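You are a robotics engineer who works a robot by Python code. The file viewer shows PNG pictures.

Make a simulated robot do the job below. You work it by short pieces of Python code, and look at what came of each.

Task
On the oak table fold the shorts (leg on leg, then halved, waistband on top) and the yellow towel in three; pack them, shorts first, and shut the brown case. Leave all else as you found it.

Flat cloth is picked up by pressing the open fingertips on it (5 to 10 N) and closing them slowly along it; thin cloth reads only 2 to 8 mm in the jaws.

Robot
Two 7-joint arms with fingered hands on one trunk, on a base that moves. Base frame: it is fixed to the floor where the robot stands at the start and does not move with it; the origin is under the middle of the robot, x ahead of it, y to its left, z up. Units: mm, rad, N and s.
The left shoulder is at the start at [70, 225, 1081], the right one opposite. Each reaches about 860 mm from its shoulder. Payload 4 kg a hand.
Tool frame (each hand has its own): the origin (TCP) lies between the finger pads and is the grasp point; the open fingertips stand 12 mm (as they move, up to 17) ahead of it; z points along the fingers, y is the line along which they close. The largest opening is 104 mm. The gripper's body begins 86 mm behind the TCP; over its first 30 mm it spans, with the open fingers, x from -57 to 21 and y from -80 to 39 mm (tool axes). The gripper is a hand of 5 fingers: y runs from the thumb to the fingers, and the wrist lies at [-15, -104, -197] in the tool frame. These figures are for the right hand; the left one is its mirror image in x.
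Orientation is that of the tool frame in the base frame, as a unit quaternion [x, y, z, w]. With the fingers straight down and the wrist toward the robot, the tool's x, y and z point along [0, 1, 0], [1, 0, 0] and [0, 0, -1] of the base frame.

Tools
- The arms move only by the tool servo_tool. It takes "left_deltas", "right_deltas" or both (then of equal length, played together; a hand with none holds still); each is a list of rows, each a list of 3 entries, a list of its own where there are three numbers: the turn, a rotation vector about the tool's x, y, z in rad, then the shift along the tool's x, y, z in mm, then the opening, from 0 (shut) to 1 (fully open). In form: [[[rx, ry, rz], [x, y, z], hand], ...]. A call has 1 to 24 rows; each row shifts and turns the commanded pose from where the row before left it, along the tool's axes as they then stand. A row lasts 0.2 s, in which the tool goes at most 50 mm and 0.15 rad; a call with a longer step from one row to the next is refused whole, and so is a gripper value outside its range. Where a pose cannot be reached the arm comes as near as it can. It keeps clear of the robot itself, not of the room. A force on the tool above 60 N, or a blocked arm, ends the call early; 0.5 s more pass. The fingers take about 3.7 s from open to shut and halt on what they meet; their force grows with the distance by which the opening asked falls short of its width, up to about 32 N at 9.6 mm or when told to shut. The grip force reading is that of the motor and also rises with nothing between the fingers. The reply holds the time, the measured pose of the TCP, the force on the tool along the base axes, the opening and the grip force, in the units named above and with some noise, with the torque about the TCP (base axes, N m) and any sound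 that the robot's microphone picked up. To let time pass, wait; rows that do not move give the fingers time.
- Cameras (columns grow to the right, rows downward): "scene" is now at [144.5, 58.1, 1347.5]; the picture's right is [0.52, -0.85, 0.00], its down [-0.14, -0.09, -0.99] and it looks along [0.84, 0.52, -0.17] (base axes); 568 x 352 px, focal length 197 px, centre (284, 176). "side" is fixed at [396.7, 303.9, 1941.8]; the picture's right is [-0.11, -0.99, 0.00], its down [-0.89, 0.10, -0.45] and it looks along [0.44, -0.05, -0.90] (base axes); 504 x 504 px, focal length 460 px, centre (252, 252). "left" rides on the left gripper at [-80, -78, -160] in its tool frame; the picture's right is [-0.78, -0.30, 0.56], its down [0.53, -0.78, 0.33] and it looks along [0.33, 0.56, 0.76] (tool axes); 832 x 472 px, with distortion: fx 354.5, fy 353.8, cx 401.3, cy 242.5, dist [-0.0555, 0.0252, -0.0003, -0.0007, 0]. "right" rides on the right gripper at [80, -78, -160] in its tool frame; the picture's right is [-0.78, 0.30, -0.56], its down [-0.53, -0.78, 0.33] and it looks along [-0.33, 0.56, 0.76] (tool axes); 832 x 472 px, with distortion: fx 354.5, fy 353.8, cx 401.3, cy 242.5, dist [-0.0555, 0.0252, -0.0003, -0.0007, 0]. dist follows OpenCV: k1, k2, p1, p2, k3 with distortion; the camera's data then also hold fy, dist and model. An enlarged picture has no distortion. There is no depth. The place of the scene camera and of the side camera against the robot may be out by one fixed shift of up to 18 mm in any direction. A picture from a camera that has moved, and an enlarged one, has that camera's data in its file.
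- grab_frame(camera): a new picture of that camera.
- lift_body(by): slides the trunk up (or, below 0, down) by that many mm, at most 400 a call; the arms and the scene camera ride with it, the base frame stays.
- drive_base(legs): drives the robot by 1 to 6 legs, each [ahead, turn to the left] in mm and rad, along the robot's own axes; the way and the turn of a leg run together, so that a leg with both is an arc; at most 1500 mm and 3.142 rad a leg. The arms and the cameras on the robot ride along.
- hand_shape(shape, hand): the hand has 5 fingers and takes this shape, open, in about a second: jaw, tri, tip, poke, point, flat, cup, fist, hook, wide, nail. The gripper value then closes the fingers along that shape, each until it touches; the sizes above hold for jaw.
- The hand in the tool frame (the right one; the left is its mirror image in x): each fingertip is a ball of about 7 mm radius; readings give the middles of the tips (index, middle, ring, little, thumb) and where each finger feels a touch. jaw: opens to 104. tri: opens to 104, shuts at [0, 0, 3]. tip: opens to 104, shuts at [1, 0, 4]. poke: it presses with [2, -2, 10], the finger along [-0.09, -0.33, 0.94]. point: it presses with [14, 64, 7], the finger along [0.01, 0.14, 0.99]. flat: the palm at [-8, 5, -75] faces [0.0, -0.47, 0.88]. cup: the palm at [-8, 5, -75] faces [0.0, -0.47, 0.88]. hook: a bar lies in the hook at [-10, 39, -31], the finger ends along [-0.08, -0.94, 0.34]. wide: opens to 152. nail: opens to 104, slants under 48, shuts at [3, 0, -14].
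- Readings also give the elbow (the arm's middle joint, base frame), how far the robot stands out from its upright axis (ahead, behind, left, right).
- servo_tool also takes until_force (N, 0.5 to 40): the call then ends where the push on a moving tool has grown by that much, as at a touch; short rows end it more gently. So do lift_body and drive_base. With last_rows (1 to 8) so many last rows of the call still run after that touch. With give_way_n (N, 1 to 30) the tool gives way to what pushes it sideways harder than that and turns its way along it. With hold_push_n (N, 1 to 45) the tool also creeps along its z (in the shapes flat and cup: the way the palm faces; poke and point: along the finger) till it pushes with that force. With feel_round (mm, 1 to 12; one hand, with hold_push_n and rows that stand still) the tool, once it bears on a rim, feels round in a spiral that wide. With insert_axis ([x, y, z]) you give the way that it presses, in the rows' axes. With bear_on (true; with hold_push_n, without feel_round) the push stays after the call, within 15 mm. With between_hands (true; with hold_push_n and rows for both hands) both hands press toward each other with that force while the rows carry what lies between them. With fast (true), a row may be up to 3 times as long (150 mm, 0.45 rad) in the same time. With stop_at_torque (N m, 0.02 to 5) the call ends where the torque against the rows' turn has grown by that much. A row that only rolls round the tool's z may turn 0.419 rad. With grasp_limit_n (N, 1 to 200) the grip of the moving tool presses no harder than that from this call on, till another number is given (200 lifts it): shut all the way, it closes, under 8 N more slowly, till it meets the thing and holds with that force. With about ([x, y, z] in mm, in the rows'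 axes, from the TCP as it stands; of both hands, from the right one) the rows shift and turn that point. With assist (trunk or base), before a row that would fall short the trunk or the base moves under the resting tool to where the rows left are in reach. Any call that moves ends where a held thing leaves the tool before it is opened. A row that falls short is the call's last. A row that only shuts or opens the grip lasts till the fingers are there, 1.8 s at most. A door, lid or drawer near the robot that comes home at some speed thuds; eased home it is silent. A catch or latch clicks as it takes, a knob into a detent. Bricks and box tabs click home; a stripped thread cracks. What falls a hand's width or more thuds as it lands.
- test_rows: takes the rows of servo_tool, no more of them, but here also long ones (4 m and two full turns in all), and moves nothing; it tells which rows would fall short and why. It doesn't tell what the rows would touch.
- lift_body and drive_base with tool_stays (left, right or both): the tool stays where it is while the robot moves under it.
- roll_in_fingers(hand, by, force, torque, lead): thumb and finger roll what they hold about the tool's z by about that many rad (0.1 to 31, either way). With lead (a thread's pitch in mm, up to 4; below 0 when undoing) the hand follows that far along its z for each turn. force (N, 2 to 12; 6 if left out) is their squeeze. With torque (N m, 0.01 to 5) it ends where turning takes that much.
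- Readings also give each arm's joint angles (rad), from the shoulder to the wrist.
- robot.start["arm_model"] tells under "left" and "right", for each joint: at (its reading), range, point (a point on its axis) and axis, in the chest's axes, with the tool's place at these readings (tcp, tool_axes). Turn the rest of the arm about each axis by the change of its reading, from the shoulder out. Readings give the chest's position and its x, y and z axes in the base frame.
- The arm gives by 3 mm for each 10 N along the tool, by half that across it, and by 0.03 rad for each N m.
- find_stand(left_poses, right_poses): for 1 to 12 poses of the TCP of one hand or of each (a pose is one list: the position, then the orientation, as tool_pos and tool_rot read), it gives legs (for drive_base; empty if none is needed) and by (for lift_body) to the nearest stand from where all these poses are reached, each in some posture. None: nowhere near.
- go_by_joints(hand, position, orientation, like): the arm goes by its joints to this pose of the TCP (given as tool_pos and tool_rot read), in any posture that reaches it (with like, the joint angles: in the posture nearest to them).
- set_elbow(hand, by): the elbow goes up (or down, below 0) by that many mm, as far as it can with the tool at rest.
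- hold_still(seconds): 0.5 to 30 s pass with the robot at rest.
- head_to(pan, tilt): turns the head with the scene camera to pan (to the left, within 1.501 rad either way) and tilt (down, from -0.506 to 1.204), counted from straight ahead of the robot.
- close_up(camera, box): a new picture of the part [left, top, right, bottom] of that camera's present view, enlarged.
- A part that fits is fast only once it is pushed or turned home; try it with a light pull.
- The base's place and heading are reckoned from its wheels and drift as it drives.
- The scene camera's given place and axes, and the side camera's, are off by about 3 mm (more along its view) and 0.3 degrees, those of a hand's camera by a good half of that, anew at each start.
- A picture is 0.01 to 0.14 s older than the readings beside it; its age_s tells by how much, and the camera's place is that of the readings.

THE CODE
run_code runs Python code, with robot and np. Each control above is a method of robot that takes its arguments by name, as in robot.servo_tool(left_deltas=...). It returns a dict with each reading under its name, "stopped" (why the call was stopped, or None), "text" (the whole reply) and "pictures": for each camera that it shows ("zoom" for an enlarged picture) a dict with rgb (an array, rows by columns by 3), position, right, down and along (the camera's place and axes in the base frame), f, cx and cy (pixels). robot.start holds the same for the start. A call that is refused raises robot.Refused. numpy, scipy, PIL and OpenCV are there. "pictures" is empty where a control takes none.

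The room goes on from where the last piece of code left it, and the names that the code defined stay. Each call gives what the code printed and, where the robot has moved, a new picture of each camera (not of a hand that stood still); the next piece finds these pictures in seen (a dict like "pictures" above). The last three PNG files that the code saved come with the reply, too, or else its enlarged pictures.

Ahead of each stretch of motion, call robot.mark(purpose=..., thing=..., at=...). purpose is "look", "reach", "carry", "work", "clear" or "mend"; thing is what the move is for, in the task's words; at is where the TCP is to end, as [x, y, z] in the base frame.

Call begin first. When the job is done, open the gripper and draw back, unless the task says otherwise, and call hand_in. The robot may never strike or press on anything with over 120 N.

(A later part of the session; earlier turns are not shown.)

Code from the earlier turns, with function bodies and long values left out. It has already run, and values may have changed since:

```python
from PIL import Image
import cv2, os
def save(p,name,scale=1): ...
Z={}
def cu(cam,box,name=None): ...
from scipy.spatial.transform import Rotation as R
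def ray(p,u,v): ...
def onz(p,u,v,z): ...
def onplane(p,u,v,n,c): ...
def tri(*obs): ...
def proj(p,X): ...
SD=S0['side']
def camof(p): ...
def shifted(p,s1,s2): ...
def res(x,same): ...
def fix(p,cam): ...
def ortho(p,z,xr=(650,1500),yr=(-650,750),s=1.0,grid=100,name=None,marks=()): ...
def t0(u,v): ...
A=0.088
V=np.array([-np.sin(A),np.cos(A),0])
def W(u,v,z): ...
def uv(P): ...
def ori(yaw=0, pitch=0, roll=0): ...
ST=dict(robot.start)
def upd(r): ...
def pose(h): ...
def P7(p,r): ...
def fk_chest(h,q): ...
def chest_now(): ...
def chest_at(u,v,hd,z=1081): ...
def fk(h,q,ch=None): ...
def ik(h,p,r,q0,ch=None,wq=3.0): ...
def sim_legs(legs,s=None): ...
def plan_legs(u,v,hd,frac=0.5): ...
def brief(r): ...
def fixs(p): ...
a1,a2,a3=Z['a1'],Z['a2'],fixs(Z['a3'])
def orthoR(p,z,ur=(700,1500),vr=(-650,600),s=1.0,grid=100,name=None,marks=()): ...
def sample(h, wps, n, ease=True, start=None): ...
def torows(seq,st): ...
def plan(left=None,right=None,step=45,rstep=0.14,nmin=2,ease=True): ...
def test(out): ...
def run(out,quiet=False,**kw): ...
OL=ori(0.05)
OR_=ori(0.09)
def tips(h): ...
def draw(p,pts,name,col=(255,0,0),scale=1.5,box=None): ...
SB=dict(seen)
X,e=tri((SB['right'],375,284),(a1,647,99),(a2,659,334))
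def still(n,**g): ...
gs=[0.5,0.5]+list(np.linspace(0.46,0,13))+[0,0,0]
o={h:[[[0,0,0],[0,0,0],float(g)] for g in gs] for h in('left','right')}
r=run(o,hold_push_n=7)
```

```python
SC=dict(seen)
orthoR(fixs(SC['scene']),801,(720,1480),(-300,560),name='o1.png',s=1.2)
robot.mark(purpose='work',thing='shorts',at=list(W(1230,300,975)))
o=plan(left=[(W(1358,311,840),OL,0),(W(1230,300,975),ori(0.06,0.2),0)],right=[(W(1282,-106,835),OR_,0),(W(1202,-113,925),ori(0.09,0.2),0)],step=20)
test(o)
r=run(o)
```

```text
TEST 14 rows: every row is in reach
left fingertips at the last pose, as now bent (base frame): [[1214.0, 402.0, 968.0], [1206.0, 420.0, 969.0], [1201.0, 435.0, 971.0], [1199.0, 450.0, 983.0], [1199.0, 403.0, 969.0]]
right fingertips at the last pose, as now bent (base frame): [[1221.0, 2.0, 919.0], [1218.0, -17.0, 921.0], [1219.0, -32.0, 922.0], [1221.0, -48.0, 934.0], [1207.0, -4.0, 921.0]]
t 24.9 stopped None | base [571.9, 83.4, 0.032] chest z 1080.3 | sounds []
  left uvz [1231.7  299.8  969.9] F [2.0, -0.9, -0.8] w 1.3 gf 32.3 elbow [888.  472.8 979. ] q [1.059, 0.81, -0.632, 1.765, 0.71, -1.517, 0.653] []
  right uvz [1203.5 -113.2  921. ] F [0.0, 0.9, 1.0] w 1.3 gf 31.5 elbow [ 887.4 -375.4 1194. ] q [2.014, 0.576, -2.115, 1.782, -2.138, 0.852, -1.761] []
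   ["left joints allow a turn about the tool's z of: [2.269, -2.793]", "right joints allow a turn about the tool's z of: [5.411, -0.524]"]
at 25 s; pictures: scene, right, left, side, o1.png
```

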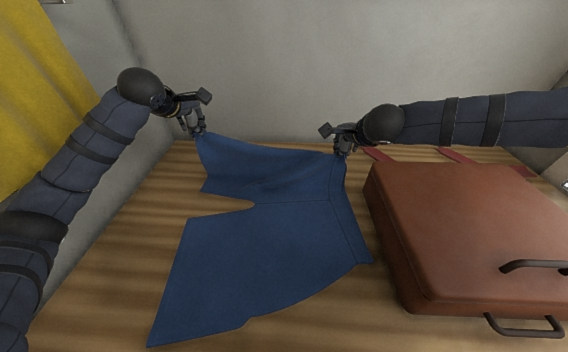

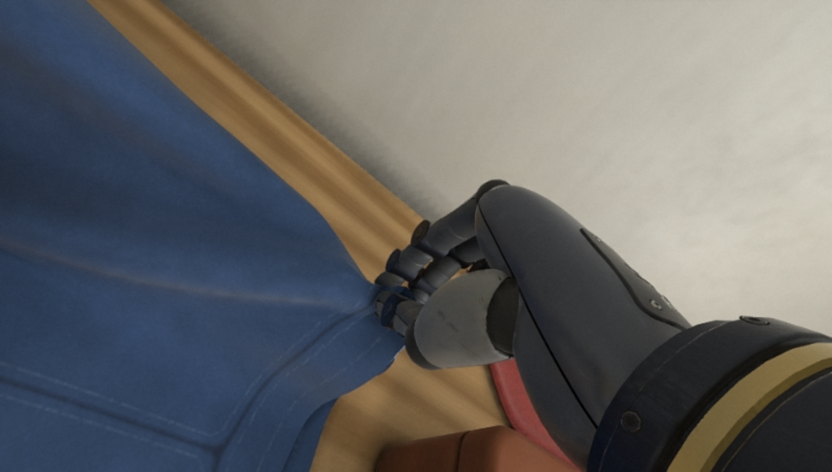

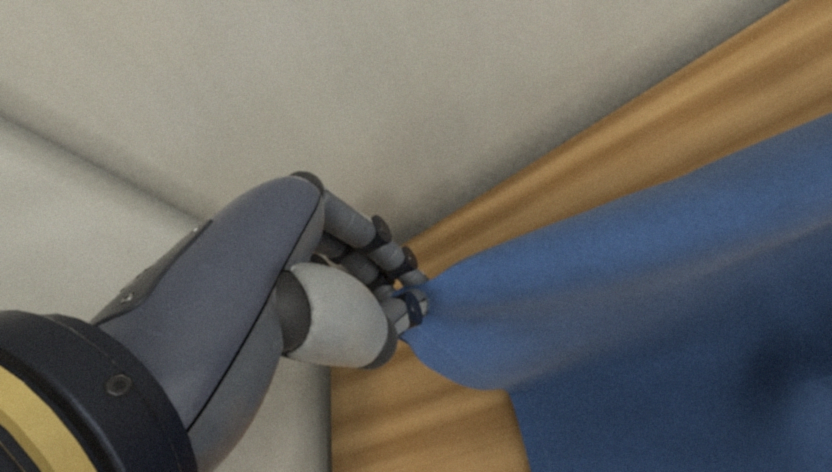

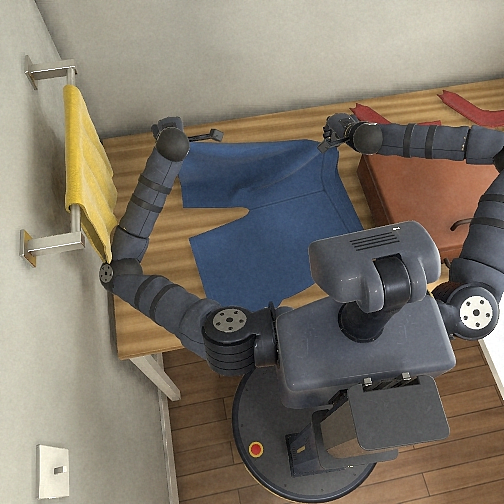

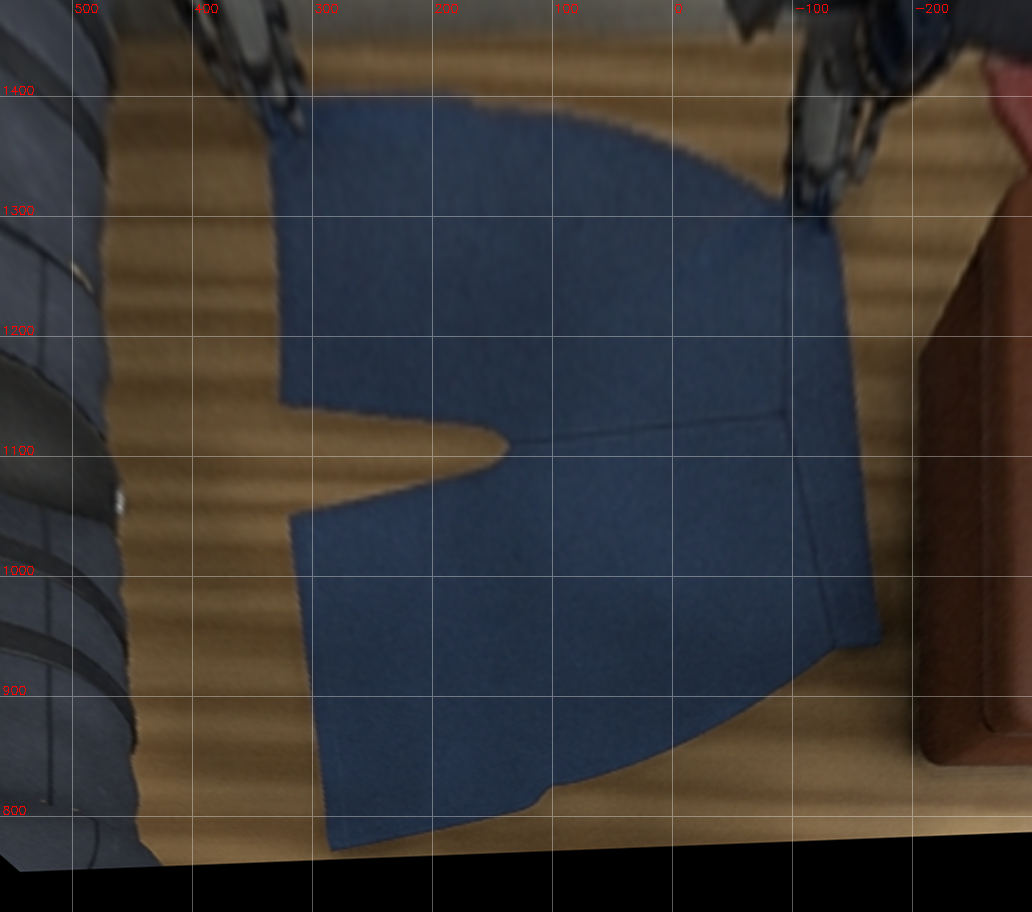

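```python
def base_uvh():
    x,y,t=ST['robot x, y, heading']; p=uv([x,y,0]); return p[0],p[1],t-A
def chest_xy(s,z): return np.array([s[0],s[1],z]),R.from_rotvec([0,0,s[2]]).as_matrix()
def simplan(steps,verbose=True):
    s=np.array(ST['robot x, y, heading'],float); z=ST['chest position'][2]
    Q={h:np.array(ST[h+'_joint angles']) for h in('left','right')}; PZ={h:pose(h) for h in Q}
    for st in steps:
        mx={h:[-1e9,1e9,0,1e9] for h in Q}
        def solve(h,p,r,ch):
            Q[h],e,er=ik(h,p,r,Q[h],ch); el=uv(fk(h,Q[h],ch)[2][3]); m=mx[h]; m[0]=max(m[0],el[1]); m[1]=min(m[1],el[1]); m[2]=max(m[2],e+300*er); m[3]=min(m[3],el[2])
        if st[0] in('drive','lift'):
            for i in range(6):
                if st[0]=='drive': s=sim_legs([[st[1][0]/6,st[1][1]/6]],s)
                else: z+=st[1]/6
                ch=chest_xy(s,z)
                for h in Q:
                    if h in st[2] or st[2]=='both': solve(h,*PZ[h],ch)
                    else:
                        p,Rm,_=fk(h,Q[h],ch); PZ[h]=(p,R.from_matrix(Rm)); solve(h,*PZ[h],ch)
        else:
            ch=chest_xy(s,z)
            for h,w in st[1].items():
                seq,_=sample(h,w,8*len(w),False,start=(*PZ[h],0))
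                for p,r,g in seq: solve(h,p,r,ch)
                PZ[h]=(p,r)
        ch=chest_xy(s,z); print(st[0],'base',uv([s[0],s[1],z]),round(s[2]-A,3))
        for h in Q:
            if mx[h][0]>-1e8:
                pts=fk(h,Q[h],ch)[2]
                print('   ',h,'tcp',uv(PZ[h][0]),'elbow',uv(pts[3]),'wrist',uv(pts[5]),'elbow v range',round(mx[h][1]),round(mx[h][0]),'zmin',round(mx[h][3]),'err',round(mx[h][2],1),'q',Q[h].round(2))
    return Q
apexL=(W(1105,283,1070),ori(0.08,0.45),0); apexR=(W(1138,-119,955),ori(0.03,0.45),0)
endL=(W(815,249,835),ori(0.09,0.6),0); endR=(W(976,-133,835),ori(-0.1,0.6),0)
simplan([('drive',[-160,0.12],'both'),('servo',{'left':[apexL],'right':[apexR]}),('drive',[-170,0.1],'both'),('drive',[-70,0],''),('servo',{'left':[endL],'right':[endR]})])
# wall position from the wall plates of the rail
print(uv(onz(fix(Z['z10'],'side'),45,208,1300)),uv(onz(fix(Z['z11'],'side'),63,64,1300)),uv(onz(fix(Z['z10'],'side'),76,252,1285)))
```

```text
drive base [ 417.1   32.2 1080.3] 0.064
    left tcp [1231.7  299.8  969.9] elbow [ 793.5  337.2 1061.4] wrist [1091.4  306.1 1144. ] elbow v range 337 456 zmin 982 err 0.1 q [ 1.47  0.21 -0.77  0.59  0.66 -1.07  0.23]
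    right tcp [1203.5 -113.2  921. ] elbow [ 804.1 -298.  1153.7] wrist [1065.2 -140.3 1094.7] elbow v range -365 -298 zmin 1154 err 0.0 q [ 1.85  0.45 -2.08  1.1  -1.79  0.68 -2.27]
servo base [ 417.1   32.2 1080.3] 0.064
    left tcp [1105.  283. 1070.] elbow [ 739.9  441.6 1008.7] wrist [ 924.5  283.6 1202.1] elbow v range 362 442 zmin 1009 err 0.0 q [ 1.27  0.56 -0.7   1.63  0.53 -1.42  0.64]
    right tcp [1138. -119.  955.] elbow [ 764.4 -368.6 1166. ] wrist [ 958.7 -139.4 1087.2] elbow v range -369 -308 zmin 1160 err 0.0 q [ 1.94  0.69 -2.07  1.67 -2.48  0.86 -1.61]
drive base [ 248.3   12.8 1080.3] 0.164
    left tcp [1105.  283. 1070.] elbow [ 605.1  265.3 1139.7] wrist [ 910.1  282.5 1196.1] elbow v range 265 425 zmin 1017 err 18.3 q [ 1.71 -0.06 -0.71  0.13  0.63 -0.69  0.11]
    right tcp [1138. -119.  955.] elbow [ 675.2 -260.3 1126.6] wrist [ 958.6 -139.4 1087.2] elbow v range -356 -260 zmin 1127 err 0.1 q [ 1.75  0.41 -2.04  0.78 -2.02  0.52 -2.16]
drive base [ 179.2    1.4 1080.3] 0.164
    left tcp [1024.2  270.9 1067.8] elbow [ 536.   253.9 1139.7] wrist [ 841.   271.1 1196.1] elbow v range 254 263 zmin 1140 err 0.0 q [ 1.71 -0.06 -0.71  0.13  0.63 -0.69  0.11]
    right tcp [1068.9 -130.4  955. ] elbow [ 606.1 -271.7 1126.6] wrist [ 889.6 -150.8 1087.2] elbow v range -272 -262 zmin 1127 err 0.0 q [ 1.75  0.41 -2.04  0.78 -2.02  0.52 -2.16]
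servo base [ 179.2    1.4 1080.3] 0.164
    left tcp [815. 249. 835.] elbow [369.9 413.5 852. ] wrist [616.9 246.2 938.7] elbow v range 322 414 zmin 852 err 0.1 q [ 0.63  0.51 -0.74  1.8  -0.06 -0.97  0.88]
    right tcp [ 976. -133.  835.] elbow [ 599.9 -295.8 1130.4] wrist [ 778. -128.  939.] elbow v range -332 -287 zmin 1086 err 0.2 q [ 1.79  0.47 -2.45  1.38 -2.86  0.88 -0.93]
[ 840.1  554.5 1300. ] [1238.1  556.4 1300. ] [ 828.1  549.2 1285. ]
at 25 s; pictures: none, as the robot has not moved
```

```python
robot.mark(purpose='work',thing='shorts',at=list(apexL[0]))
r=brief(robot.drive_base(legs=[[-150,0.11]],tool_stays='both'))
o=plan(left=[apexL],right=[apexR],step=20); t=test(o)
if 'every row is in reach' in t['text']: r=run(o)
```

```text
t 28.8 stopped None | base [420.2, 69.9, 0.145] chest z 1080.3 | sounds []
  left uvz [1228.6  300.8  969.5] F [-0.5, 1.2, 0.1] w 1.3 gf 31.8 elbow [ 798.4  356.2 1043. ] q [1.41, 0.274, -0.747, 0.756, 0.625, -1.138, 0.284] []
  right uvz [1201.2 -111.1  920.8] F [-2.5, 2.6, 1.4] w 1.3 gf 31.7 elbow [ 806.4 -304.  1157. ] q [1.861, 0.471, -2.082, 1.164, -1.829, 0.686, -2.227] []
TEST 11 rows: every row is in reach
left fingertips at the last pose, as now bent (base frame): [[1089.0, 375.0, 1071.0], [1080.0, 390.0, 1070.0], [1073.0, 406.0, 1072.0], [1066.0, 420.0, 1083.0], [1076.0, 376.0, 1070.0]]
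right fingertips at the last pose, as now bent (base frame): [[1157.0, -11.0, 957.0], [1151.0, -29.0, 956.0], [1150.0, -45.0, 956.0], [1148.0, -61.0, 968.0], [1143.0, -16.0, 955.0]]
t 32.0 stopped None | base [420.3, 69.9, 0.145] chest z 1080.1 | sounds []
  left uvz [1104.1  283.1 1070.3] F [0.7, -2.1, -0.9] w 1.3 gf 32.6 elbow [ 748.1  446.  1005. ] q [1.246, 0.574, -0.682, 1.681, 0.524, -1.454, 0.641] []
  right uvz [1137.4 -119.7  955. ] F [-0.3, 2.3, -0.4] w 1.3 gf 31.7 elbow [ 766.4 -370.8 1169. ] q [1.951, 0.696, -2.08, 1.698, -2.489, 0.862, -1.599] []
   ["left joints allow a turn about the tool's z of: [2.269, -1.047]", "right joints allow a turn about the tool's z of: [2.618, -0.698]"]
at 32 s; pictures: scene, right, left, side
```

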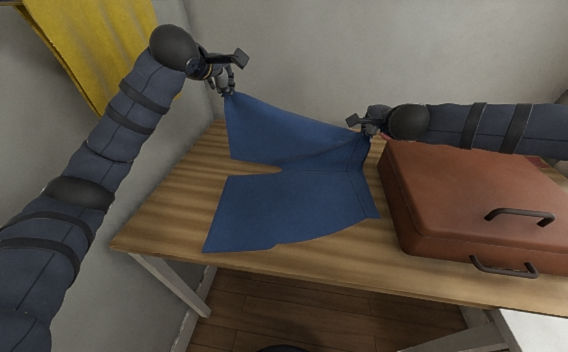

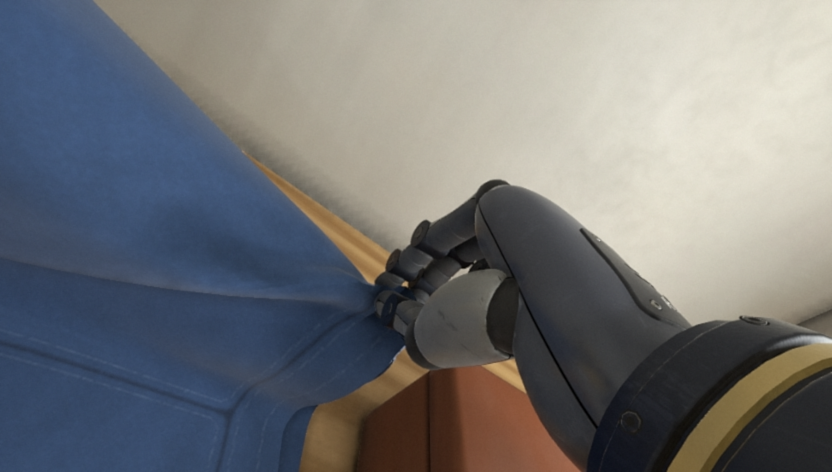

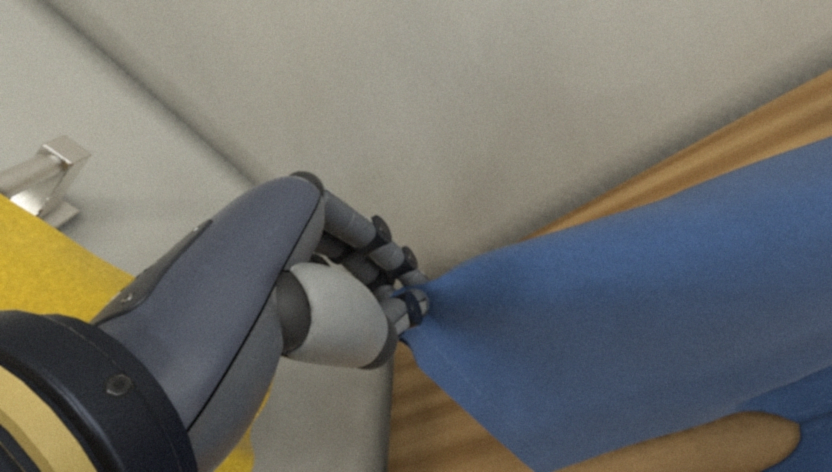

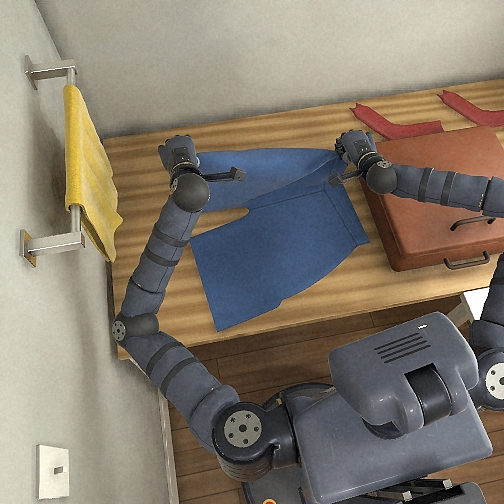

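```python
SD_=dict(seen)
p=cu('scene',[0,0,200,124],'b1'); Z['b1']=fixs(p)
orthoR(fix(SD_['side'],'side'),803,(720,1480),(-300,560),name='o1.png',s=1.2)
orthoR(fixs(SD_['scene']),803,(720,1480),(-300,560),name='o2.png',s=1.2)
simplan([('drive',[-135,0.05],'both'),('drive',[-50,0],''),('servo',{'left':[endL],'right':[endR]})]);
```

```text
drive base [ 290.3   21.6 1080.1] 0.107
    left tcp [1104.1  283.1 1070.3] elbow [ 651.8  348.5 1066.5] wrist [ 923.5  283.8 1202.3] elbow v range 348 433 zmin 1010 err 0.0 q [ 1.48  0.23 -0.75  0.84  0.52 -1.03  0.37]
    right tcp [1137.4 -119.7  955. ] elbow [ 693.  -290.9 1146. ] wrist [ 958.2 -140.1 1087.4] elbow v range -361 -291 zmin 1146 err 0.0 q [ 1.82  0.45 -2.09  1.03 -2.18  0.57 -1.93]
drive base [ 240.6   16.3 1080.1] 0.107
    left tcp [1054.4  277.7 1070.3] elbow [ 602.   343.2 1066.5] wrist [ 873.8  278.4 1202.3] elbow v range 343 348 zmin 1066 err 0.0 q [ 1.48  0.23 -0.75  0.84  0.52 -1.03  0.37]
    right tcp [1087.6 -125.1  955. ] elbow [ 643.3 -296.3 1146. ] wrist [ 908.5 -145.4 1087.4] elbow v range -296 -292 zmin 1146 err 0.0 q [ 1.82  0.45 -2.09  1.03 -2.18  0.57 -1.93]
servo base [ 240.6   16.3 1080.1] 0.107
    left tcp [815. 249. 835.] elbow [406.8 460.4 858.2] wrist [616.9 246.2 938.7] elbow v range 374 460 zmin 858 err 0.0 q [ 0.52  0.69 -0.77  2.08 -0.13 -1.12  1.03]
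    right tcp [ 976. -133.  835.] elbow [ 640.5 -291.4 1163.9] wrist [ 779.8 -124.2  942.3] elbow v range -348 -291 zmin 1106 err 6.8 q [ 1.9   0.42 -2.57  1.61 -2.86  0.99 -0.8 ]
at 33 s; pictures: b1.png, o1.png, o2.png
```

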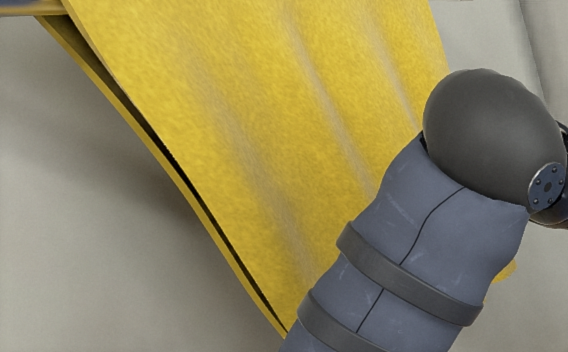

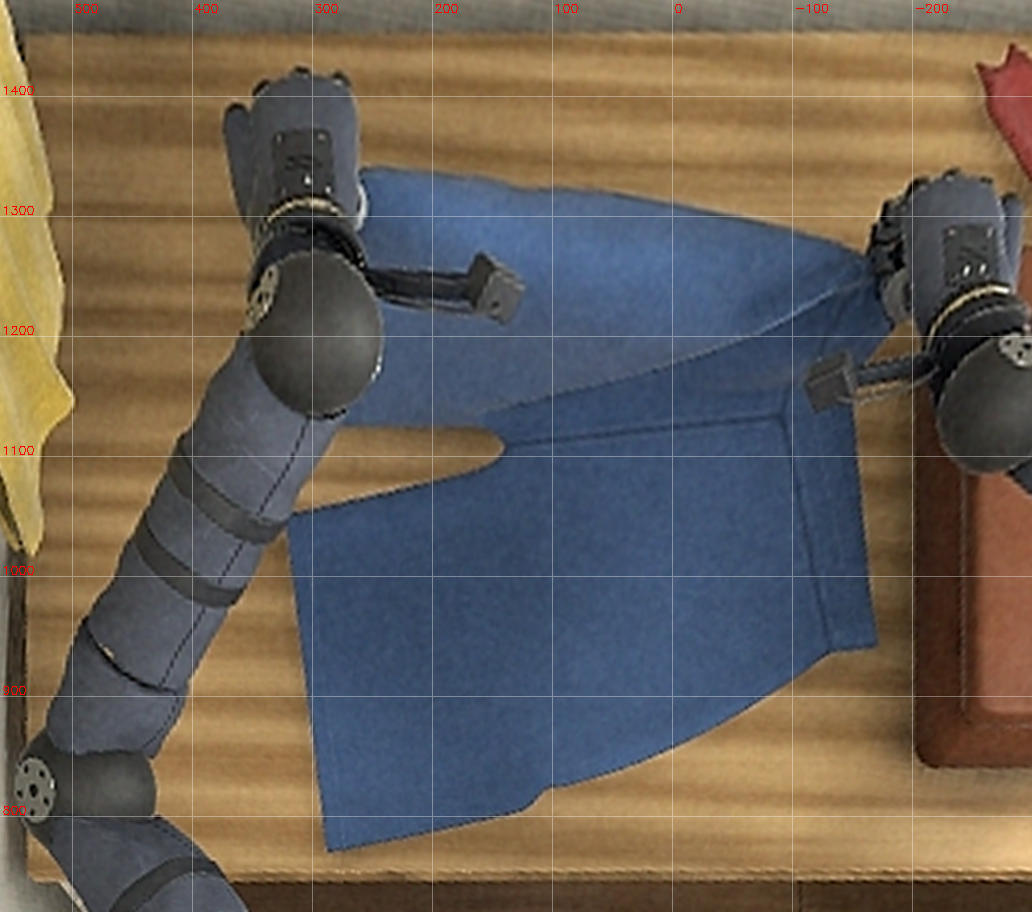

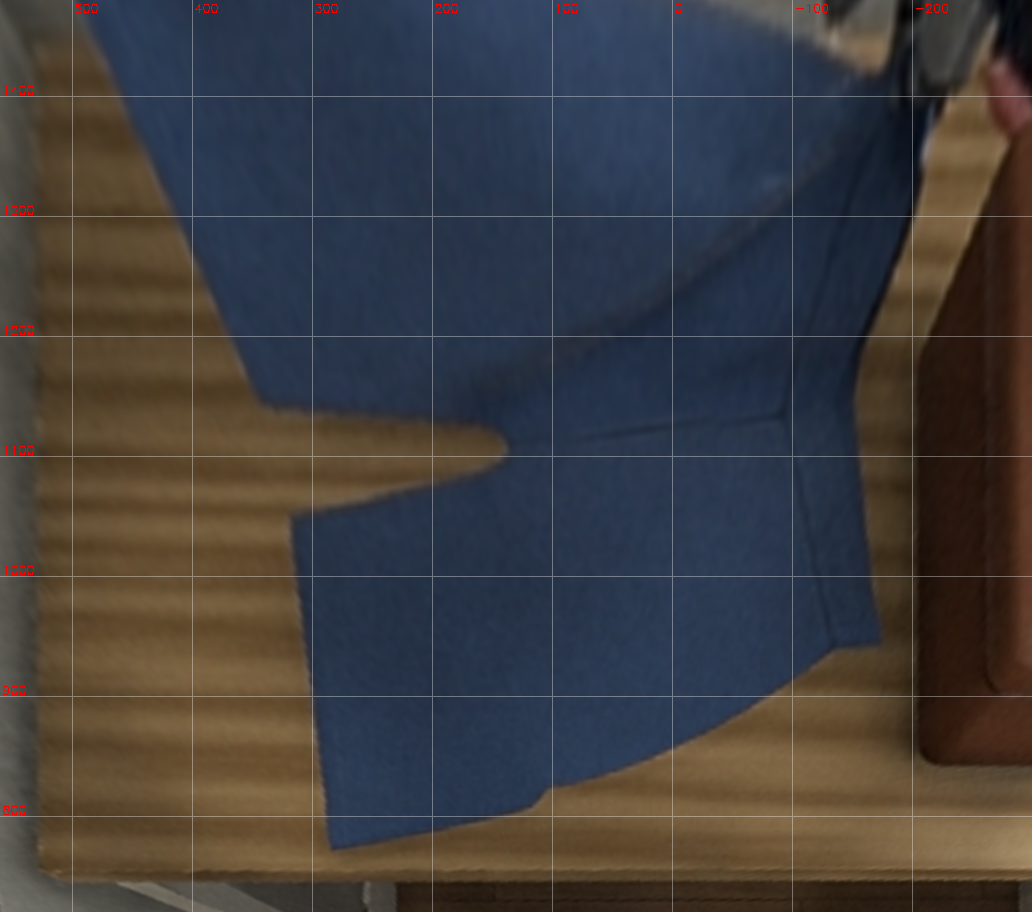

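```python
endL=(W(812,249,838),ori(0.09,0.55),0); endR=(W(974,-131,838),ori(0.0,0.45,-0.2),0)
print(np.round(uv(endR[1].apply([0,0,1])*100)), uv(endR[0]+endR[1].apply([-57,39,-100])))
simplan([('drive',[-150,0.03],'both'),('drive',[-60,0],''),('servo',{'left':[endL],'right':[endR]})]);
endR=(W(974,-131,838),ori(0.0,0.45,0.2),0)
print(np.round(uv(endR[1].apply([0,0,1])*100)), uv(endR[0]+endR[1].apply([-57,39,-100])))
simplan([('drive',[-150,0.03],'both'),('drive',[-60,0],''),('servo',{'left':[endL],'right':[endR]})]);
```

```text
[ 43. -20. -88.] [ 961.6 -167.   953.4]
drive base [ 275.2   21.9 1080.1] 0.087
    left tcp [1104.1  283.1 1070.3] elbow [ 644.7  336.6 1075.9] wrist [ 923.5  283.8 1202.3] elbow v range 337 432 zmin 1010 err 0.0 q [ 1.51  0.21 -0.75  0.74  0.53 -0.98  0.34]
    right tcp [1137.4 -119.7  955. ] elbow [ 681.2 -272.2 1135.6] wrist [ 958.2 -140.1 1087.4] elbow v range -359 -272 zmin 1136 err 0.1 q [ 1.78  0.37 -2.06  0.88 -2.07  0.53 -2.06]
drive base [ 215.4   16.7 1080.1] 0.087
    left tcp [1044.3  277.8 1070.3] elbow [ 585.   331.4 1075.9] wrist [ 863.8  278.6 1202.3] elbow v range 331 336 zmin 1076 err 0.0 q [ 1.51  0.21 -0.75  0.74  0.53 -0.98  0.34]
    right tcp [1077.6 -124.9  955. ] elbow [ 621.4 -277.4 1135.6] wrist [ 898.4 -145.3 1087.4] elbow v range -277 -273 zmin 1136 err 0.0 q [ 1.78  0.37 -2.06  0.88 -2.07  0.53 -2.06]
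servo base [ 215.4   16.7 1080.1] 0.087
    left tcp [812. 249. 838.] elbow [406.1 456.  866.4] wrist [619.3 246.7 951.5] elbow v range 364 456 zmin 866 err 0.0 q [ 0.58  0.68 -0.76  2.01 -0.03 -1.14  0.99]
    right tcp [ 974. -131.  838.] elbow [ 613.  -317.2 1107.7] wrist [ 794.6 -106.5  969.3] elbow v range -317 -288 zmin 1108 err 0.0 q [ 1.7   0.5  -2.14  1.42 -2.68  0.98 -1.48]
[ 43.  20. -88.] [ 971.4 -206.7  933. ]
drive base [ 275.2   21.9 1080.1] 0.087
    left tcp [1104.1  283.1 1070.3] elbow [ 644.7  336.6 1075.9] wrist [ 923.5  283.8 1202.3] elbow v range 337 432 zmin 1010 err 0.0 q [ 1.51  0.21 -0.75  0.74  0.53 -0.98  0.34]
    right tcp [1137.4 -119.7  955. ] elbow [ 681.2 -272.2 1135.6] wrist [ 958.2 -140.1 1087.4] elbow v range -359 -272 zmin 1136 err 0.1 q [ 1.78  0.37 -2.06  0.88 -2.07  0.53 -2.06]
drive base [ 215.4   16.7 1080.1] 0.087
    left tcp [1044.3  277.8 1070.3] elbow [ 585.   331.4 1075.9] wrist [ 863.8  278.6 1202.3] elbow v range 331 336 zmin 1076 err 0.0 q [ 1.51  0.21 -0.75  0.74  0.53 -0.98  0.34]
    right tcp [1077.6 -124.9  955. ] elbow [ 621.4 -277.4 1135.6] wrist [ 898.4 -145.3 1087.4] elbow v range -277 -273 zmin 1136 err 0.0 q [ 1.78  0.37 -2.06  0.88 -2.07  0.53 -2.06]
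servo base [ 215.4   16.7 1080.1] 0.087
    left tcp [812. 249. 838.] elbow [406.1 456.  866.4] wrist [619.3 246.7 951.5] elbow v range 364 456 zmin 866 err 0.0 q [ 0.58  0.68 -0.76  2.01 -0.03 -1.14  0.99]
    right tcp [ 974. -131.  838.] elbow [ 580.8 -382.5 1067. ] wrist [ 797.2 -184.9  964. ] elbow v range -382 -295 zmin 1067 err 0.0 q [ 1.54  0.72 -1.89  1.45 -2.8   0.59 -1.44]
at 33 s; pictures: none, as the robot has not moved
```

```python
print('switch',uv(onplane(fix(SD,'side'),54,470,V,552)),uv(onplane(fix(SD,'side'),38,445,V,552)),uv(onplane(fix(SD,'side'),68,498,V,552)))
endR=(W(974,-133,838),ori(0.0,0.45,-0.2),0)
robot.mark(purpose='work',thing='shorts',at=list(endL[0]))
r=brief(robot.drive_base(legs=[[-150,0.03]],tool_stays='both'))
r=brief(robot.drive_base(legs=[[-60,0]]))
o=plan(left=[(W(900,258,935),ori(0.09,0.52),0),endL],right=[(W(1015,-129,895),ori(0.01,0.45,-0.15),0),endR],step=22); t=test(o)
if 'every row is in reach' in t['text']: r=run(o)
```

```text
switch [ 492.3  552.  1175.1] [ 523.7  552.  1233.1] [ 453.1  552.  1118.8]
t 36.5 stopped None | base [268.7, 47.6, 0.172] chest z 1079.8 | sounds []
  left uvz [1106.9  283.8 1069.9] F [-0.7, -1.2, 1.7] w 1.3 gf 31.9 elbow [ 649.3  339.2 1072.9] q [1.503, 0.213, -0.723, 0.754, 0.515, -1.0, 0.344] []
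  right uvz [1140.8 -118.5  954.9] F [0.3, 3.2, 0.5] w 1.3 gf 32.4 elbow [ 682.9 -270.1 1138. ] q [1.787, 0.368, -2.086, 0.88, -2.065, 0.522, -2.049] []
t 38.1 stopped None | base [217.8, 42.0, 0.174] chest z 1079.7 | sounds []
  left uvz [1047.6  280.6 1068.2] F [0.1, -0.6, 1.8] w 1.3 gf 31.7 elbow [ 587.7  334.6 1073. ] q [1.503, 0.215, -0.723, 0.754, 0.513, -1.0, 0.344] []
  right uvz [1081.8 -122.3  953. ] F [-0.7, 1.6, 1.6] w 1.3 gf 31.6 elbow [ 623.3 -273.8 1138. ] q [1.787, 0.368, -2.086, 0.88, -2.066, 0.522, -2.049] []
TEST 18 rows: every row is in reach
left fingertips at the last pose, as now bent (base frame): [[800.0, 315.0, 841.0], [791.0, 330.0, 839.0], [784.0, 346.0, 840.0], [776.0, 359.0, 851.0], [786.0, 316.0, 839.0]]
right fingertips at the last pose, as now bent (base frame): [[995.0, -41.0, 841.0], [986.0, -58.0, 843.0], [983.0, -74.0, 845.0], [979.0, -87.0, 861.0], [980.0, -44.0, 840.0]]
t 42.1 stopped None | base [217.9, 42.0, 0.174] chest z 1079.7 | sounds []
  left uvz [810.4 248.1 839. ] F [2.1, -0.1, 3.2] w 1.3 gf 32.1 elbow [408.9 458.8 865. ] q [0.581, 0.677, -0.768, 2.033, -0.04, -1.155, 0.991] []
  right uvz [ 972.6 -132.7  839.4] F [0.3, 2.9, 1.6] w 1.3 gf 31.6 elbow [ 613.5 -317.1 1114. ] q [1.724, 0.504, -2.169, 1.449, -2.681, 0.974, -1.459] []
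   ["left joints allow a turn about the tool's z of: [4.363, -1.745]", "right joints allow a turn about the tool's z of: [1.745, -0.873]"]
at 42 s; pictures: scene, right, left, side
```

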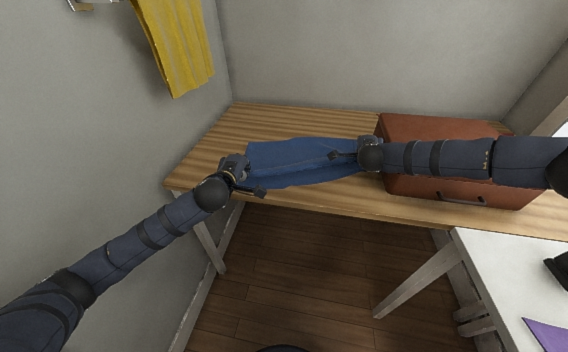

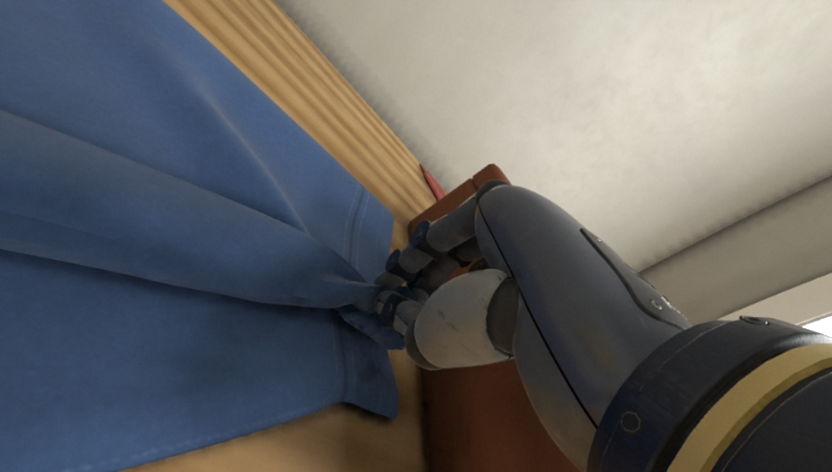

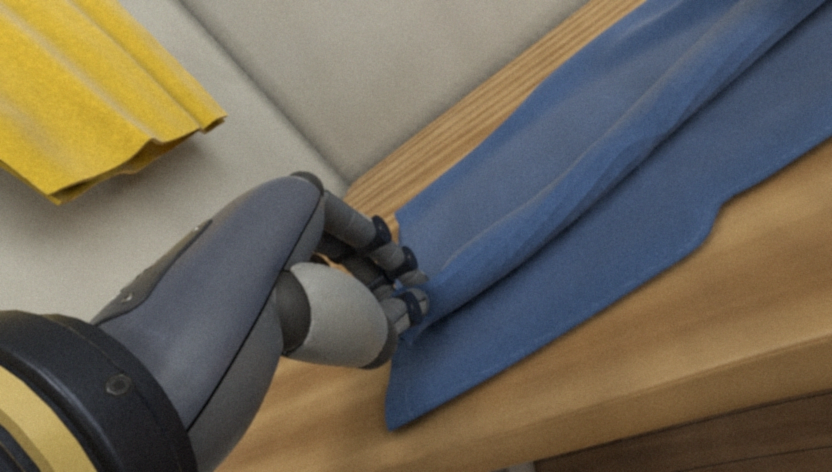

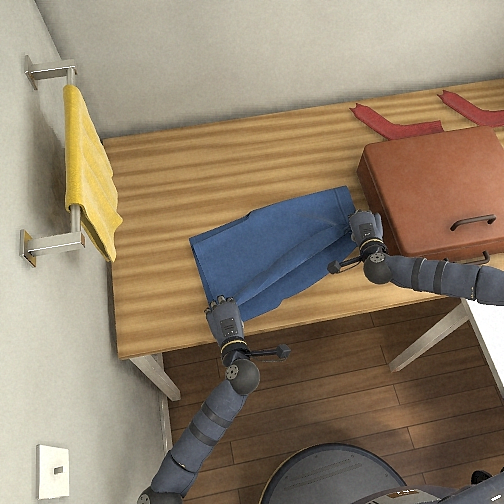

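```python
SE=dict(seen)
p=cu('side',[175,160,385,370],'c1'); orthoR(fix(p,'side'),808,(730,1200),(-230,370),name='o1.png',s=1.7,grid=50)
p=cu('scene',[215,110,395,222],'c2')
p=cu('left',[360,0,832,450],'c3')
```

```text
at 42 s; pictures: o1.png, c2.png, c3.png
```

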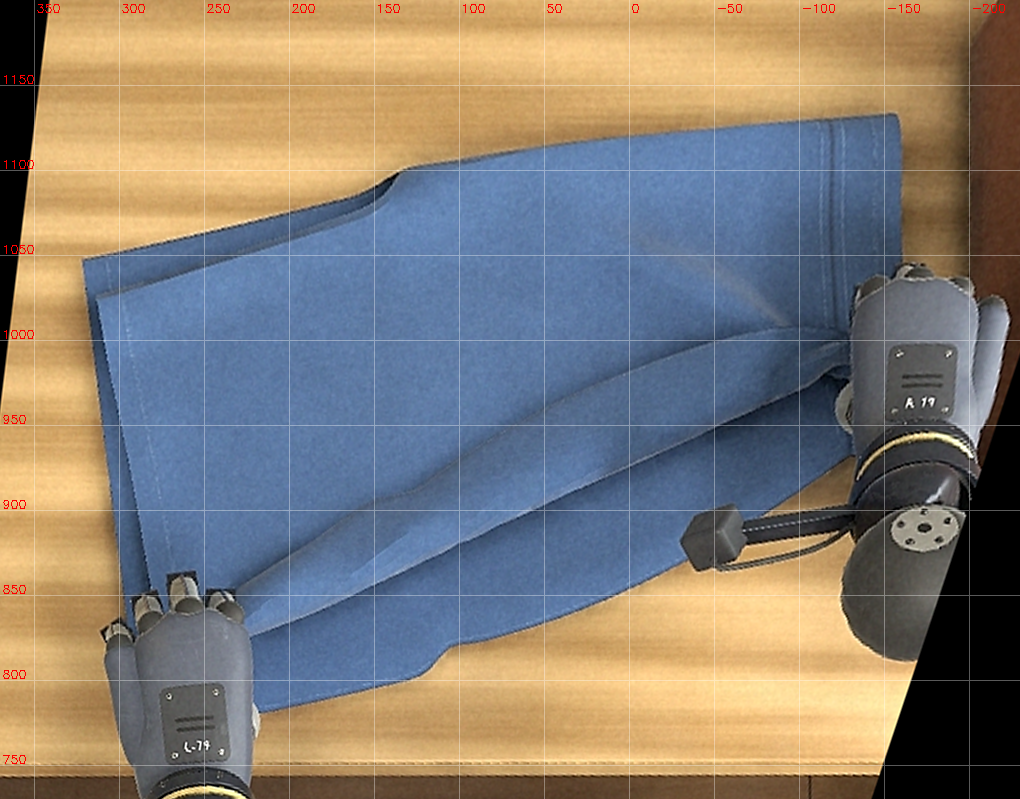

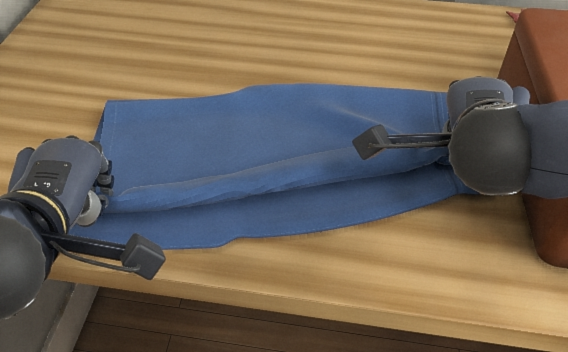

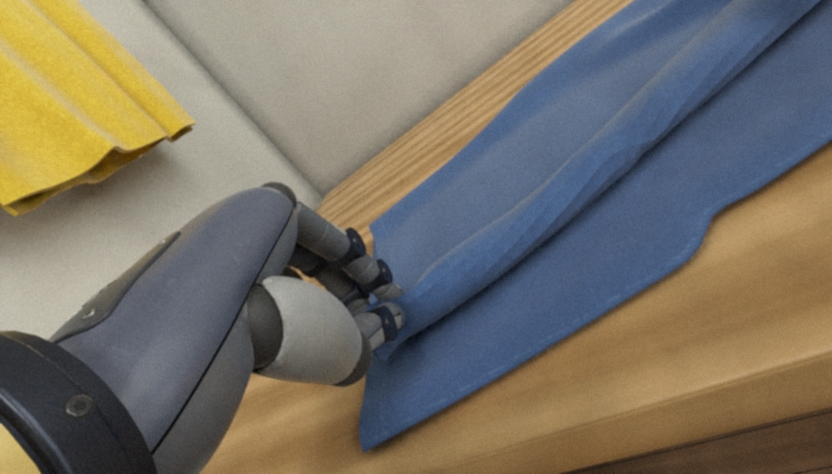

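```python
robot.mark(purpose='work',thing='shorts',at=list(W(827,254,830)))
o=plan(left=[(W(827,254,830),ori(0.09,0.45),0)],right=[(W(976,-131,832),ori(0.0,0.42,-0.2),0)],step=8)
r=run(o,quiet=True)
robot.mark(purpose='clear',thing='shorts',at=list(W(827,254,832)))
o={h:[[[0,0,0],[0,0,0],float(g)] for g in (0.1,0.2,0.3,0.38,0.38,0.38)] for h in('left','right')}
r=run(o)
```

```text
t 51.8 stopped None | base [217.8, 42.0, 0.174] chest z 1079.7 | sounds []
  left uvz [827.4 254.4 829. ] F [-0.6, -0.5, 2.6] w 38.9 gf 0.0 elbow [426.6 454.3 873. ] q [0.651, 0.654, -0.768, 1.936, 0.099, -1.173, 0.922] []
  right uvz [ 975.8 -131.2  832.7] F [0.4, 0.6, 0.0] w 35.5 gf 0.0 elbow [ 615.9 -312.3 1112. ] q [1.716, 0.487, -2.168, 1.408, -2.63, 0.949, -1.492] []
   ["left joints allow a turn about the tool's z of: [4.014, -1.745]", "right joints allow a turn about the tool's z of: [1.571, -0.698]"]
at 52 s; pictures: scene, right, left, side
```

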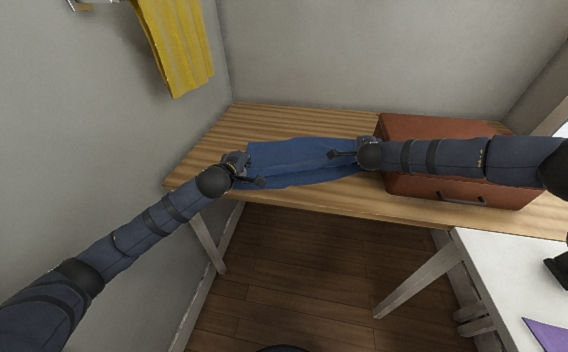

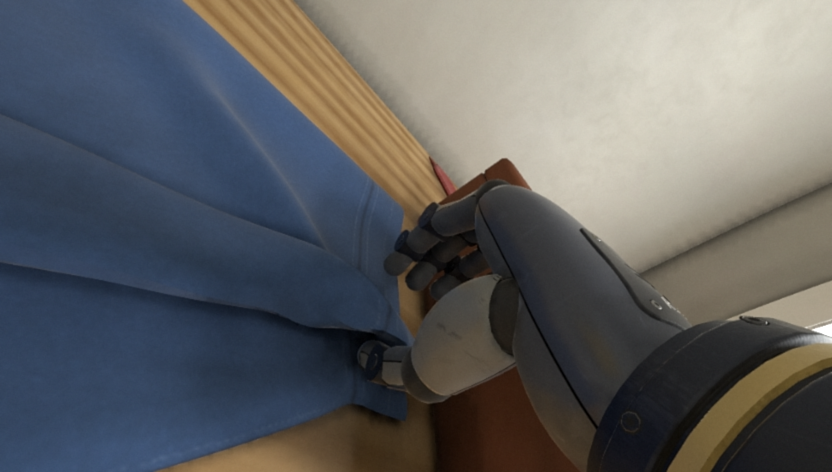

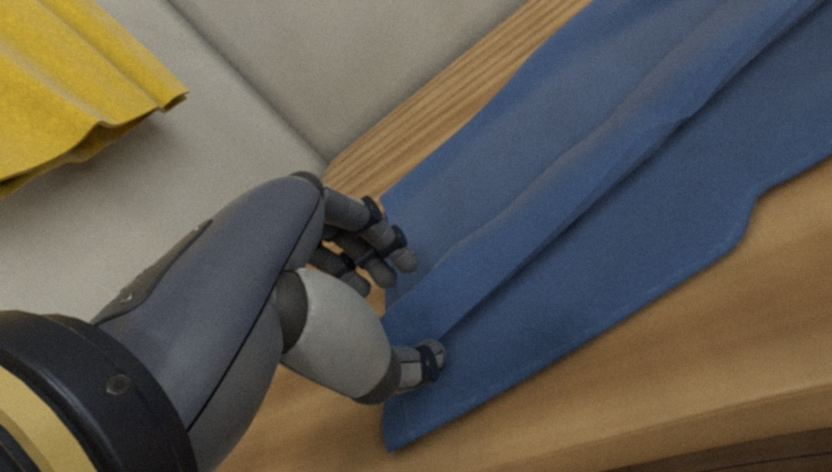

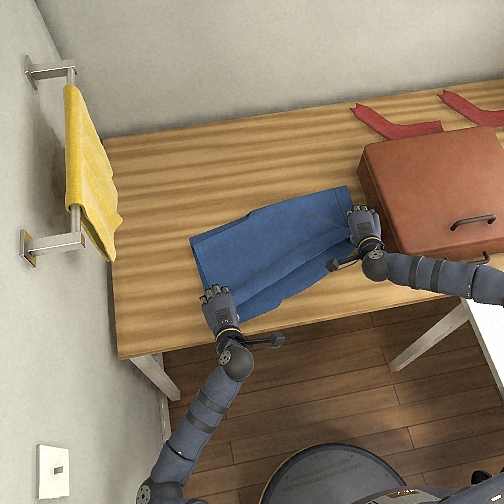

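```python
SF=dict(seen)
def enh(p,name,gain=1.0,lo=None):
    im=p['rgb'].astype(np.float32); 
    lab=cv2.cvtColor(p['rgb'],cv2.COLOR_RGB2LAB); lab[...,0]=cv2.createCLAHE(2.5,(4,4)).apply(cv2.GaussianBlur(lab[...,0],(0,0),0.8)); Image.fromarray(cv2.cvtColor(lab,cv2.COLOR_LAB2RGB)).save(name)
p=cu('side',[175,160,385,370],'c1'); orthoR(fix(p,'side'),810,(730,1200),(-230,370),name='o1.png',s=1.7,grid=50)
p=cu('right',[150,150,500,440]); enh(p,'c2.png'); Z['c2']=p
p=cu('left',[330,170,650,460]); enh(p,'c3.png'); Z['c3']=p
```

```text
at 52 s; pictures: o1.png, c2.png, c3.png
```

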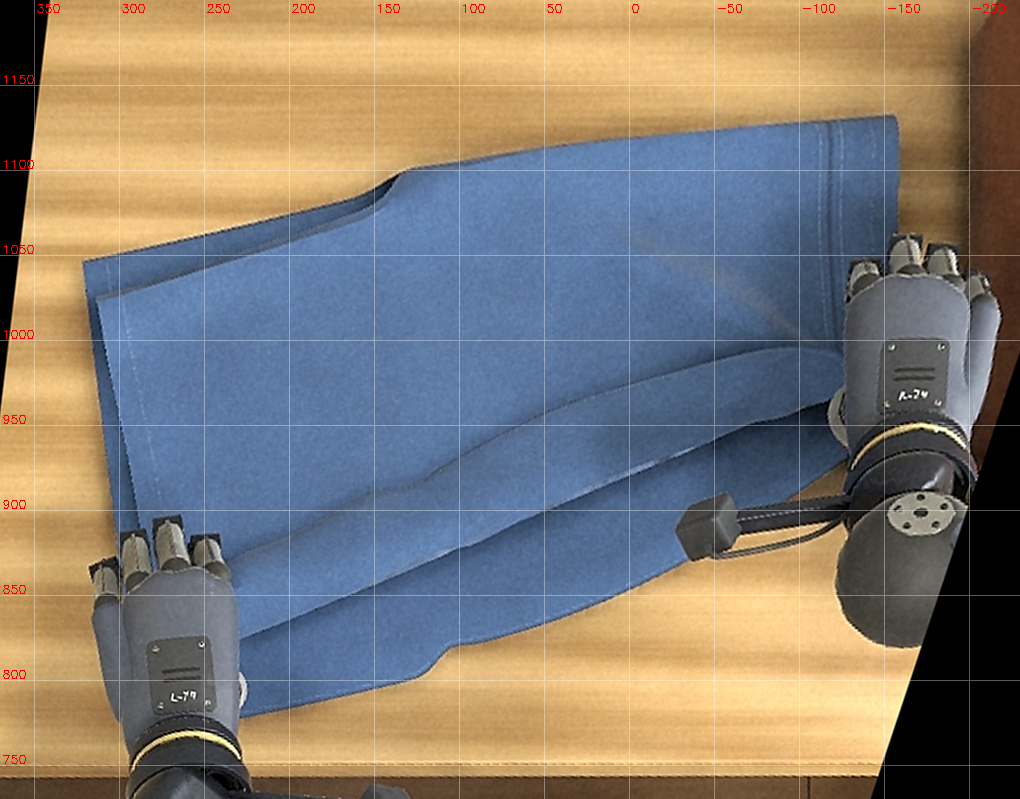

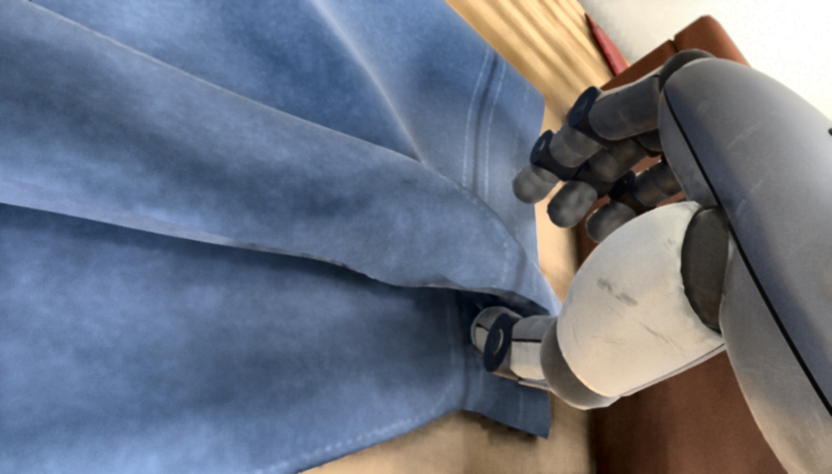

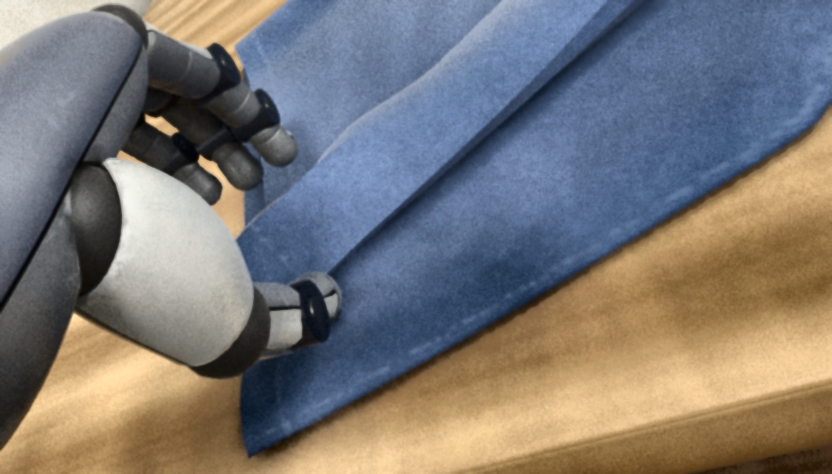

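```python
p=cu('side',[180,225,260,305],'d1'); Z['d1']=fix(p,'side')
p=cu('scene',[225,125,315,181],'d2'); Z['d2']=fixs(p); enh(p,'d2.png')
p=cu('left',[340,130,620,289],'d3'); enh(p,'d3.png')
```

```text
at 52 s; pictures: d1.png, d2.png, d3.png
```

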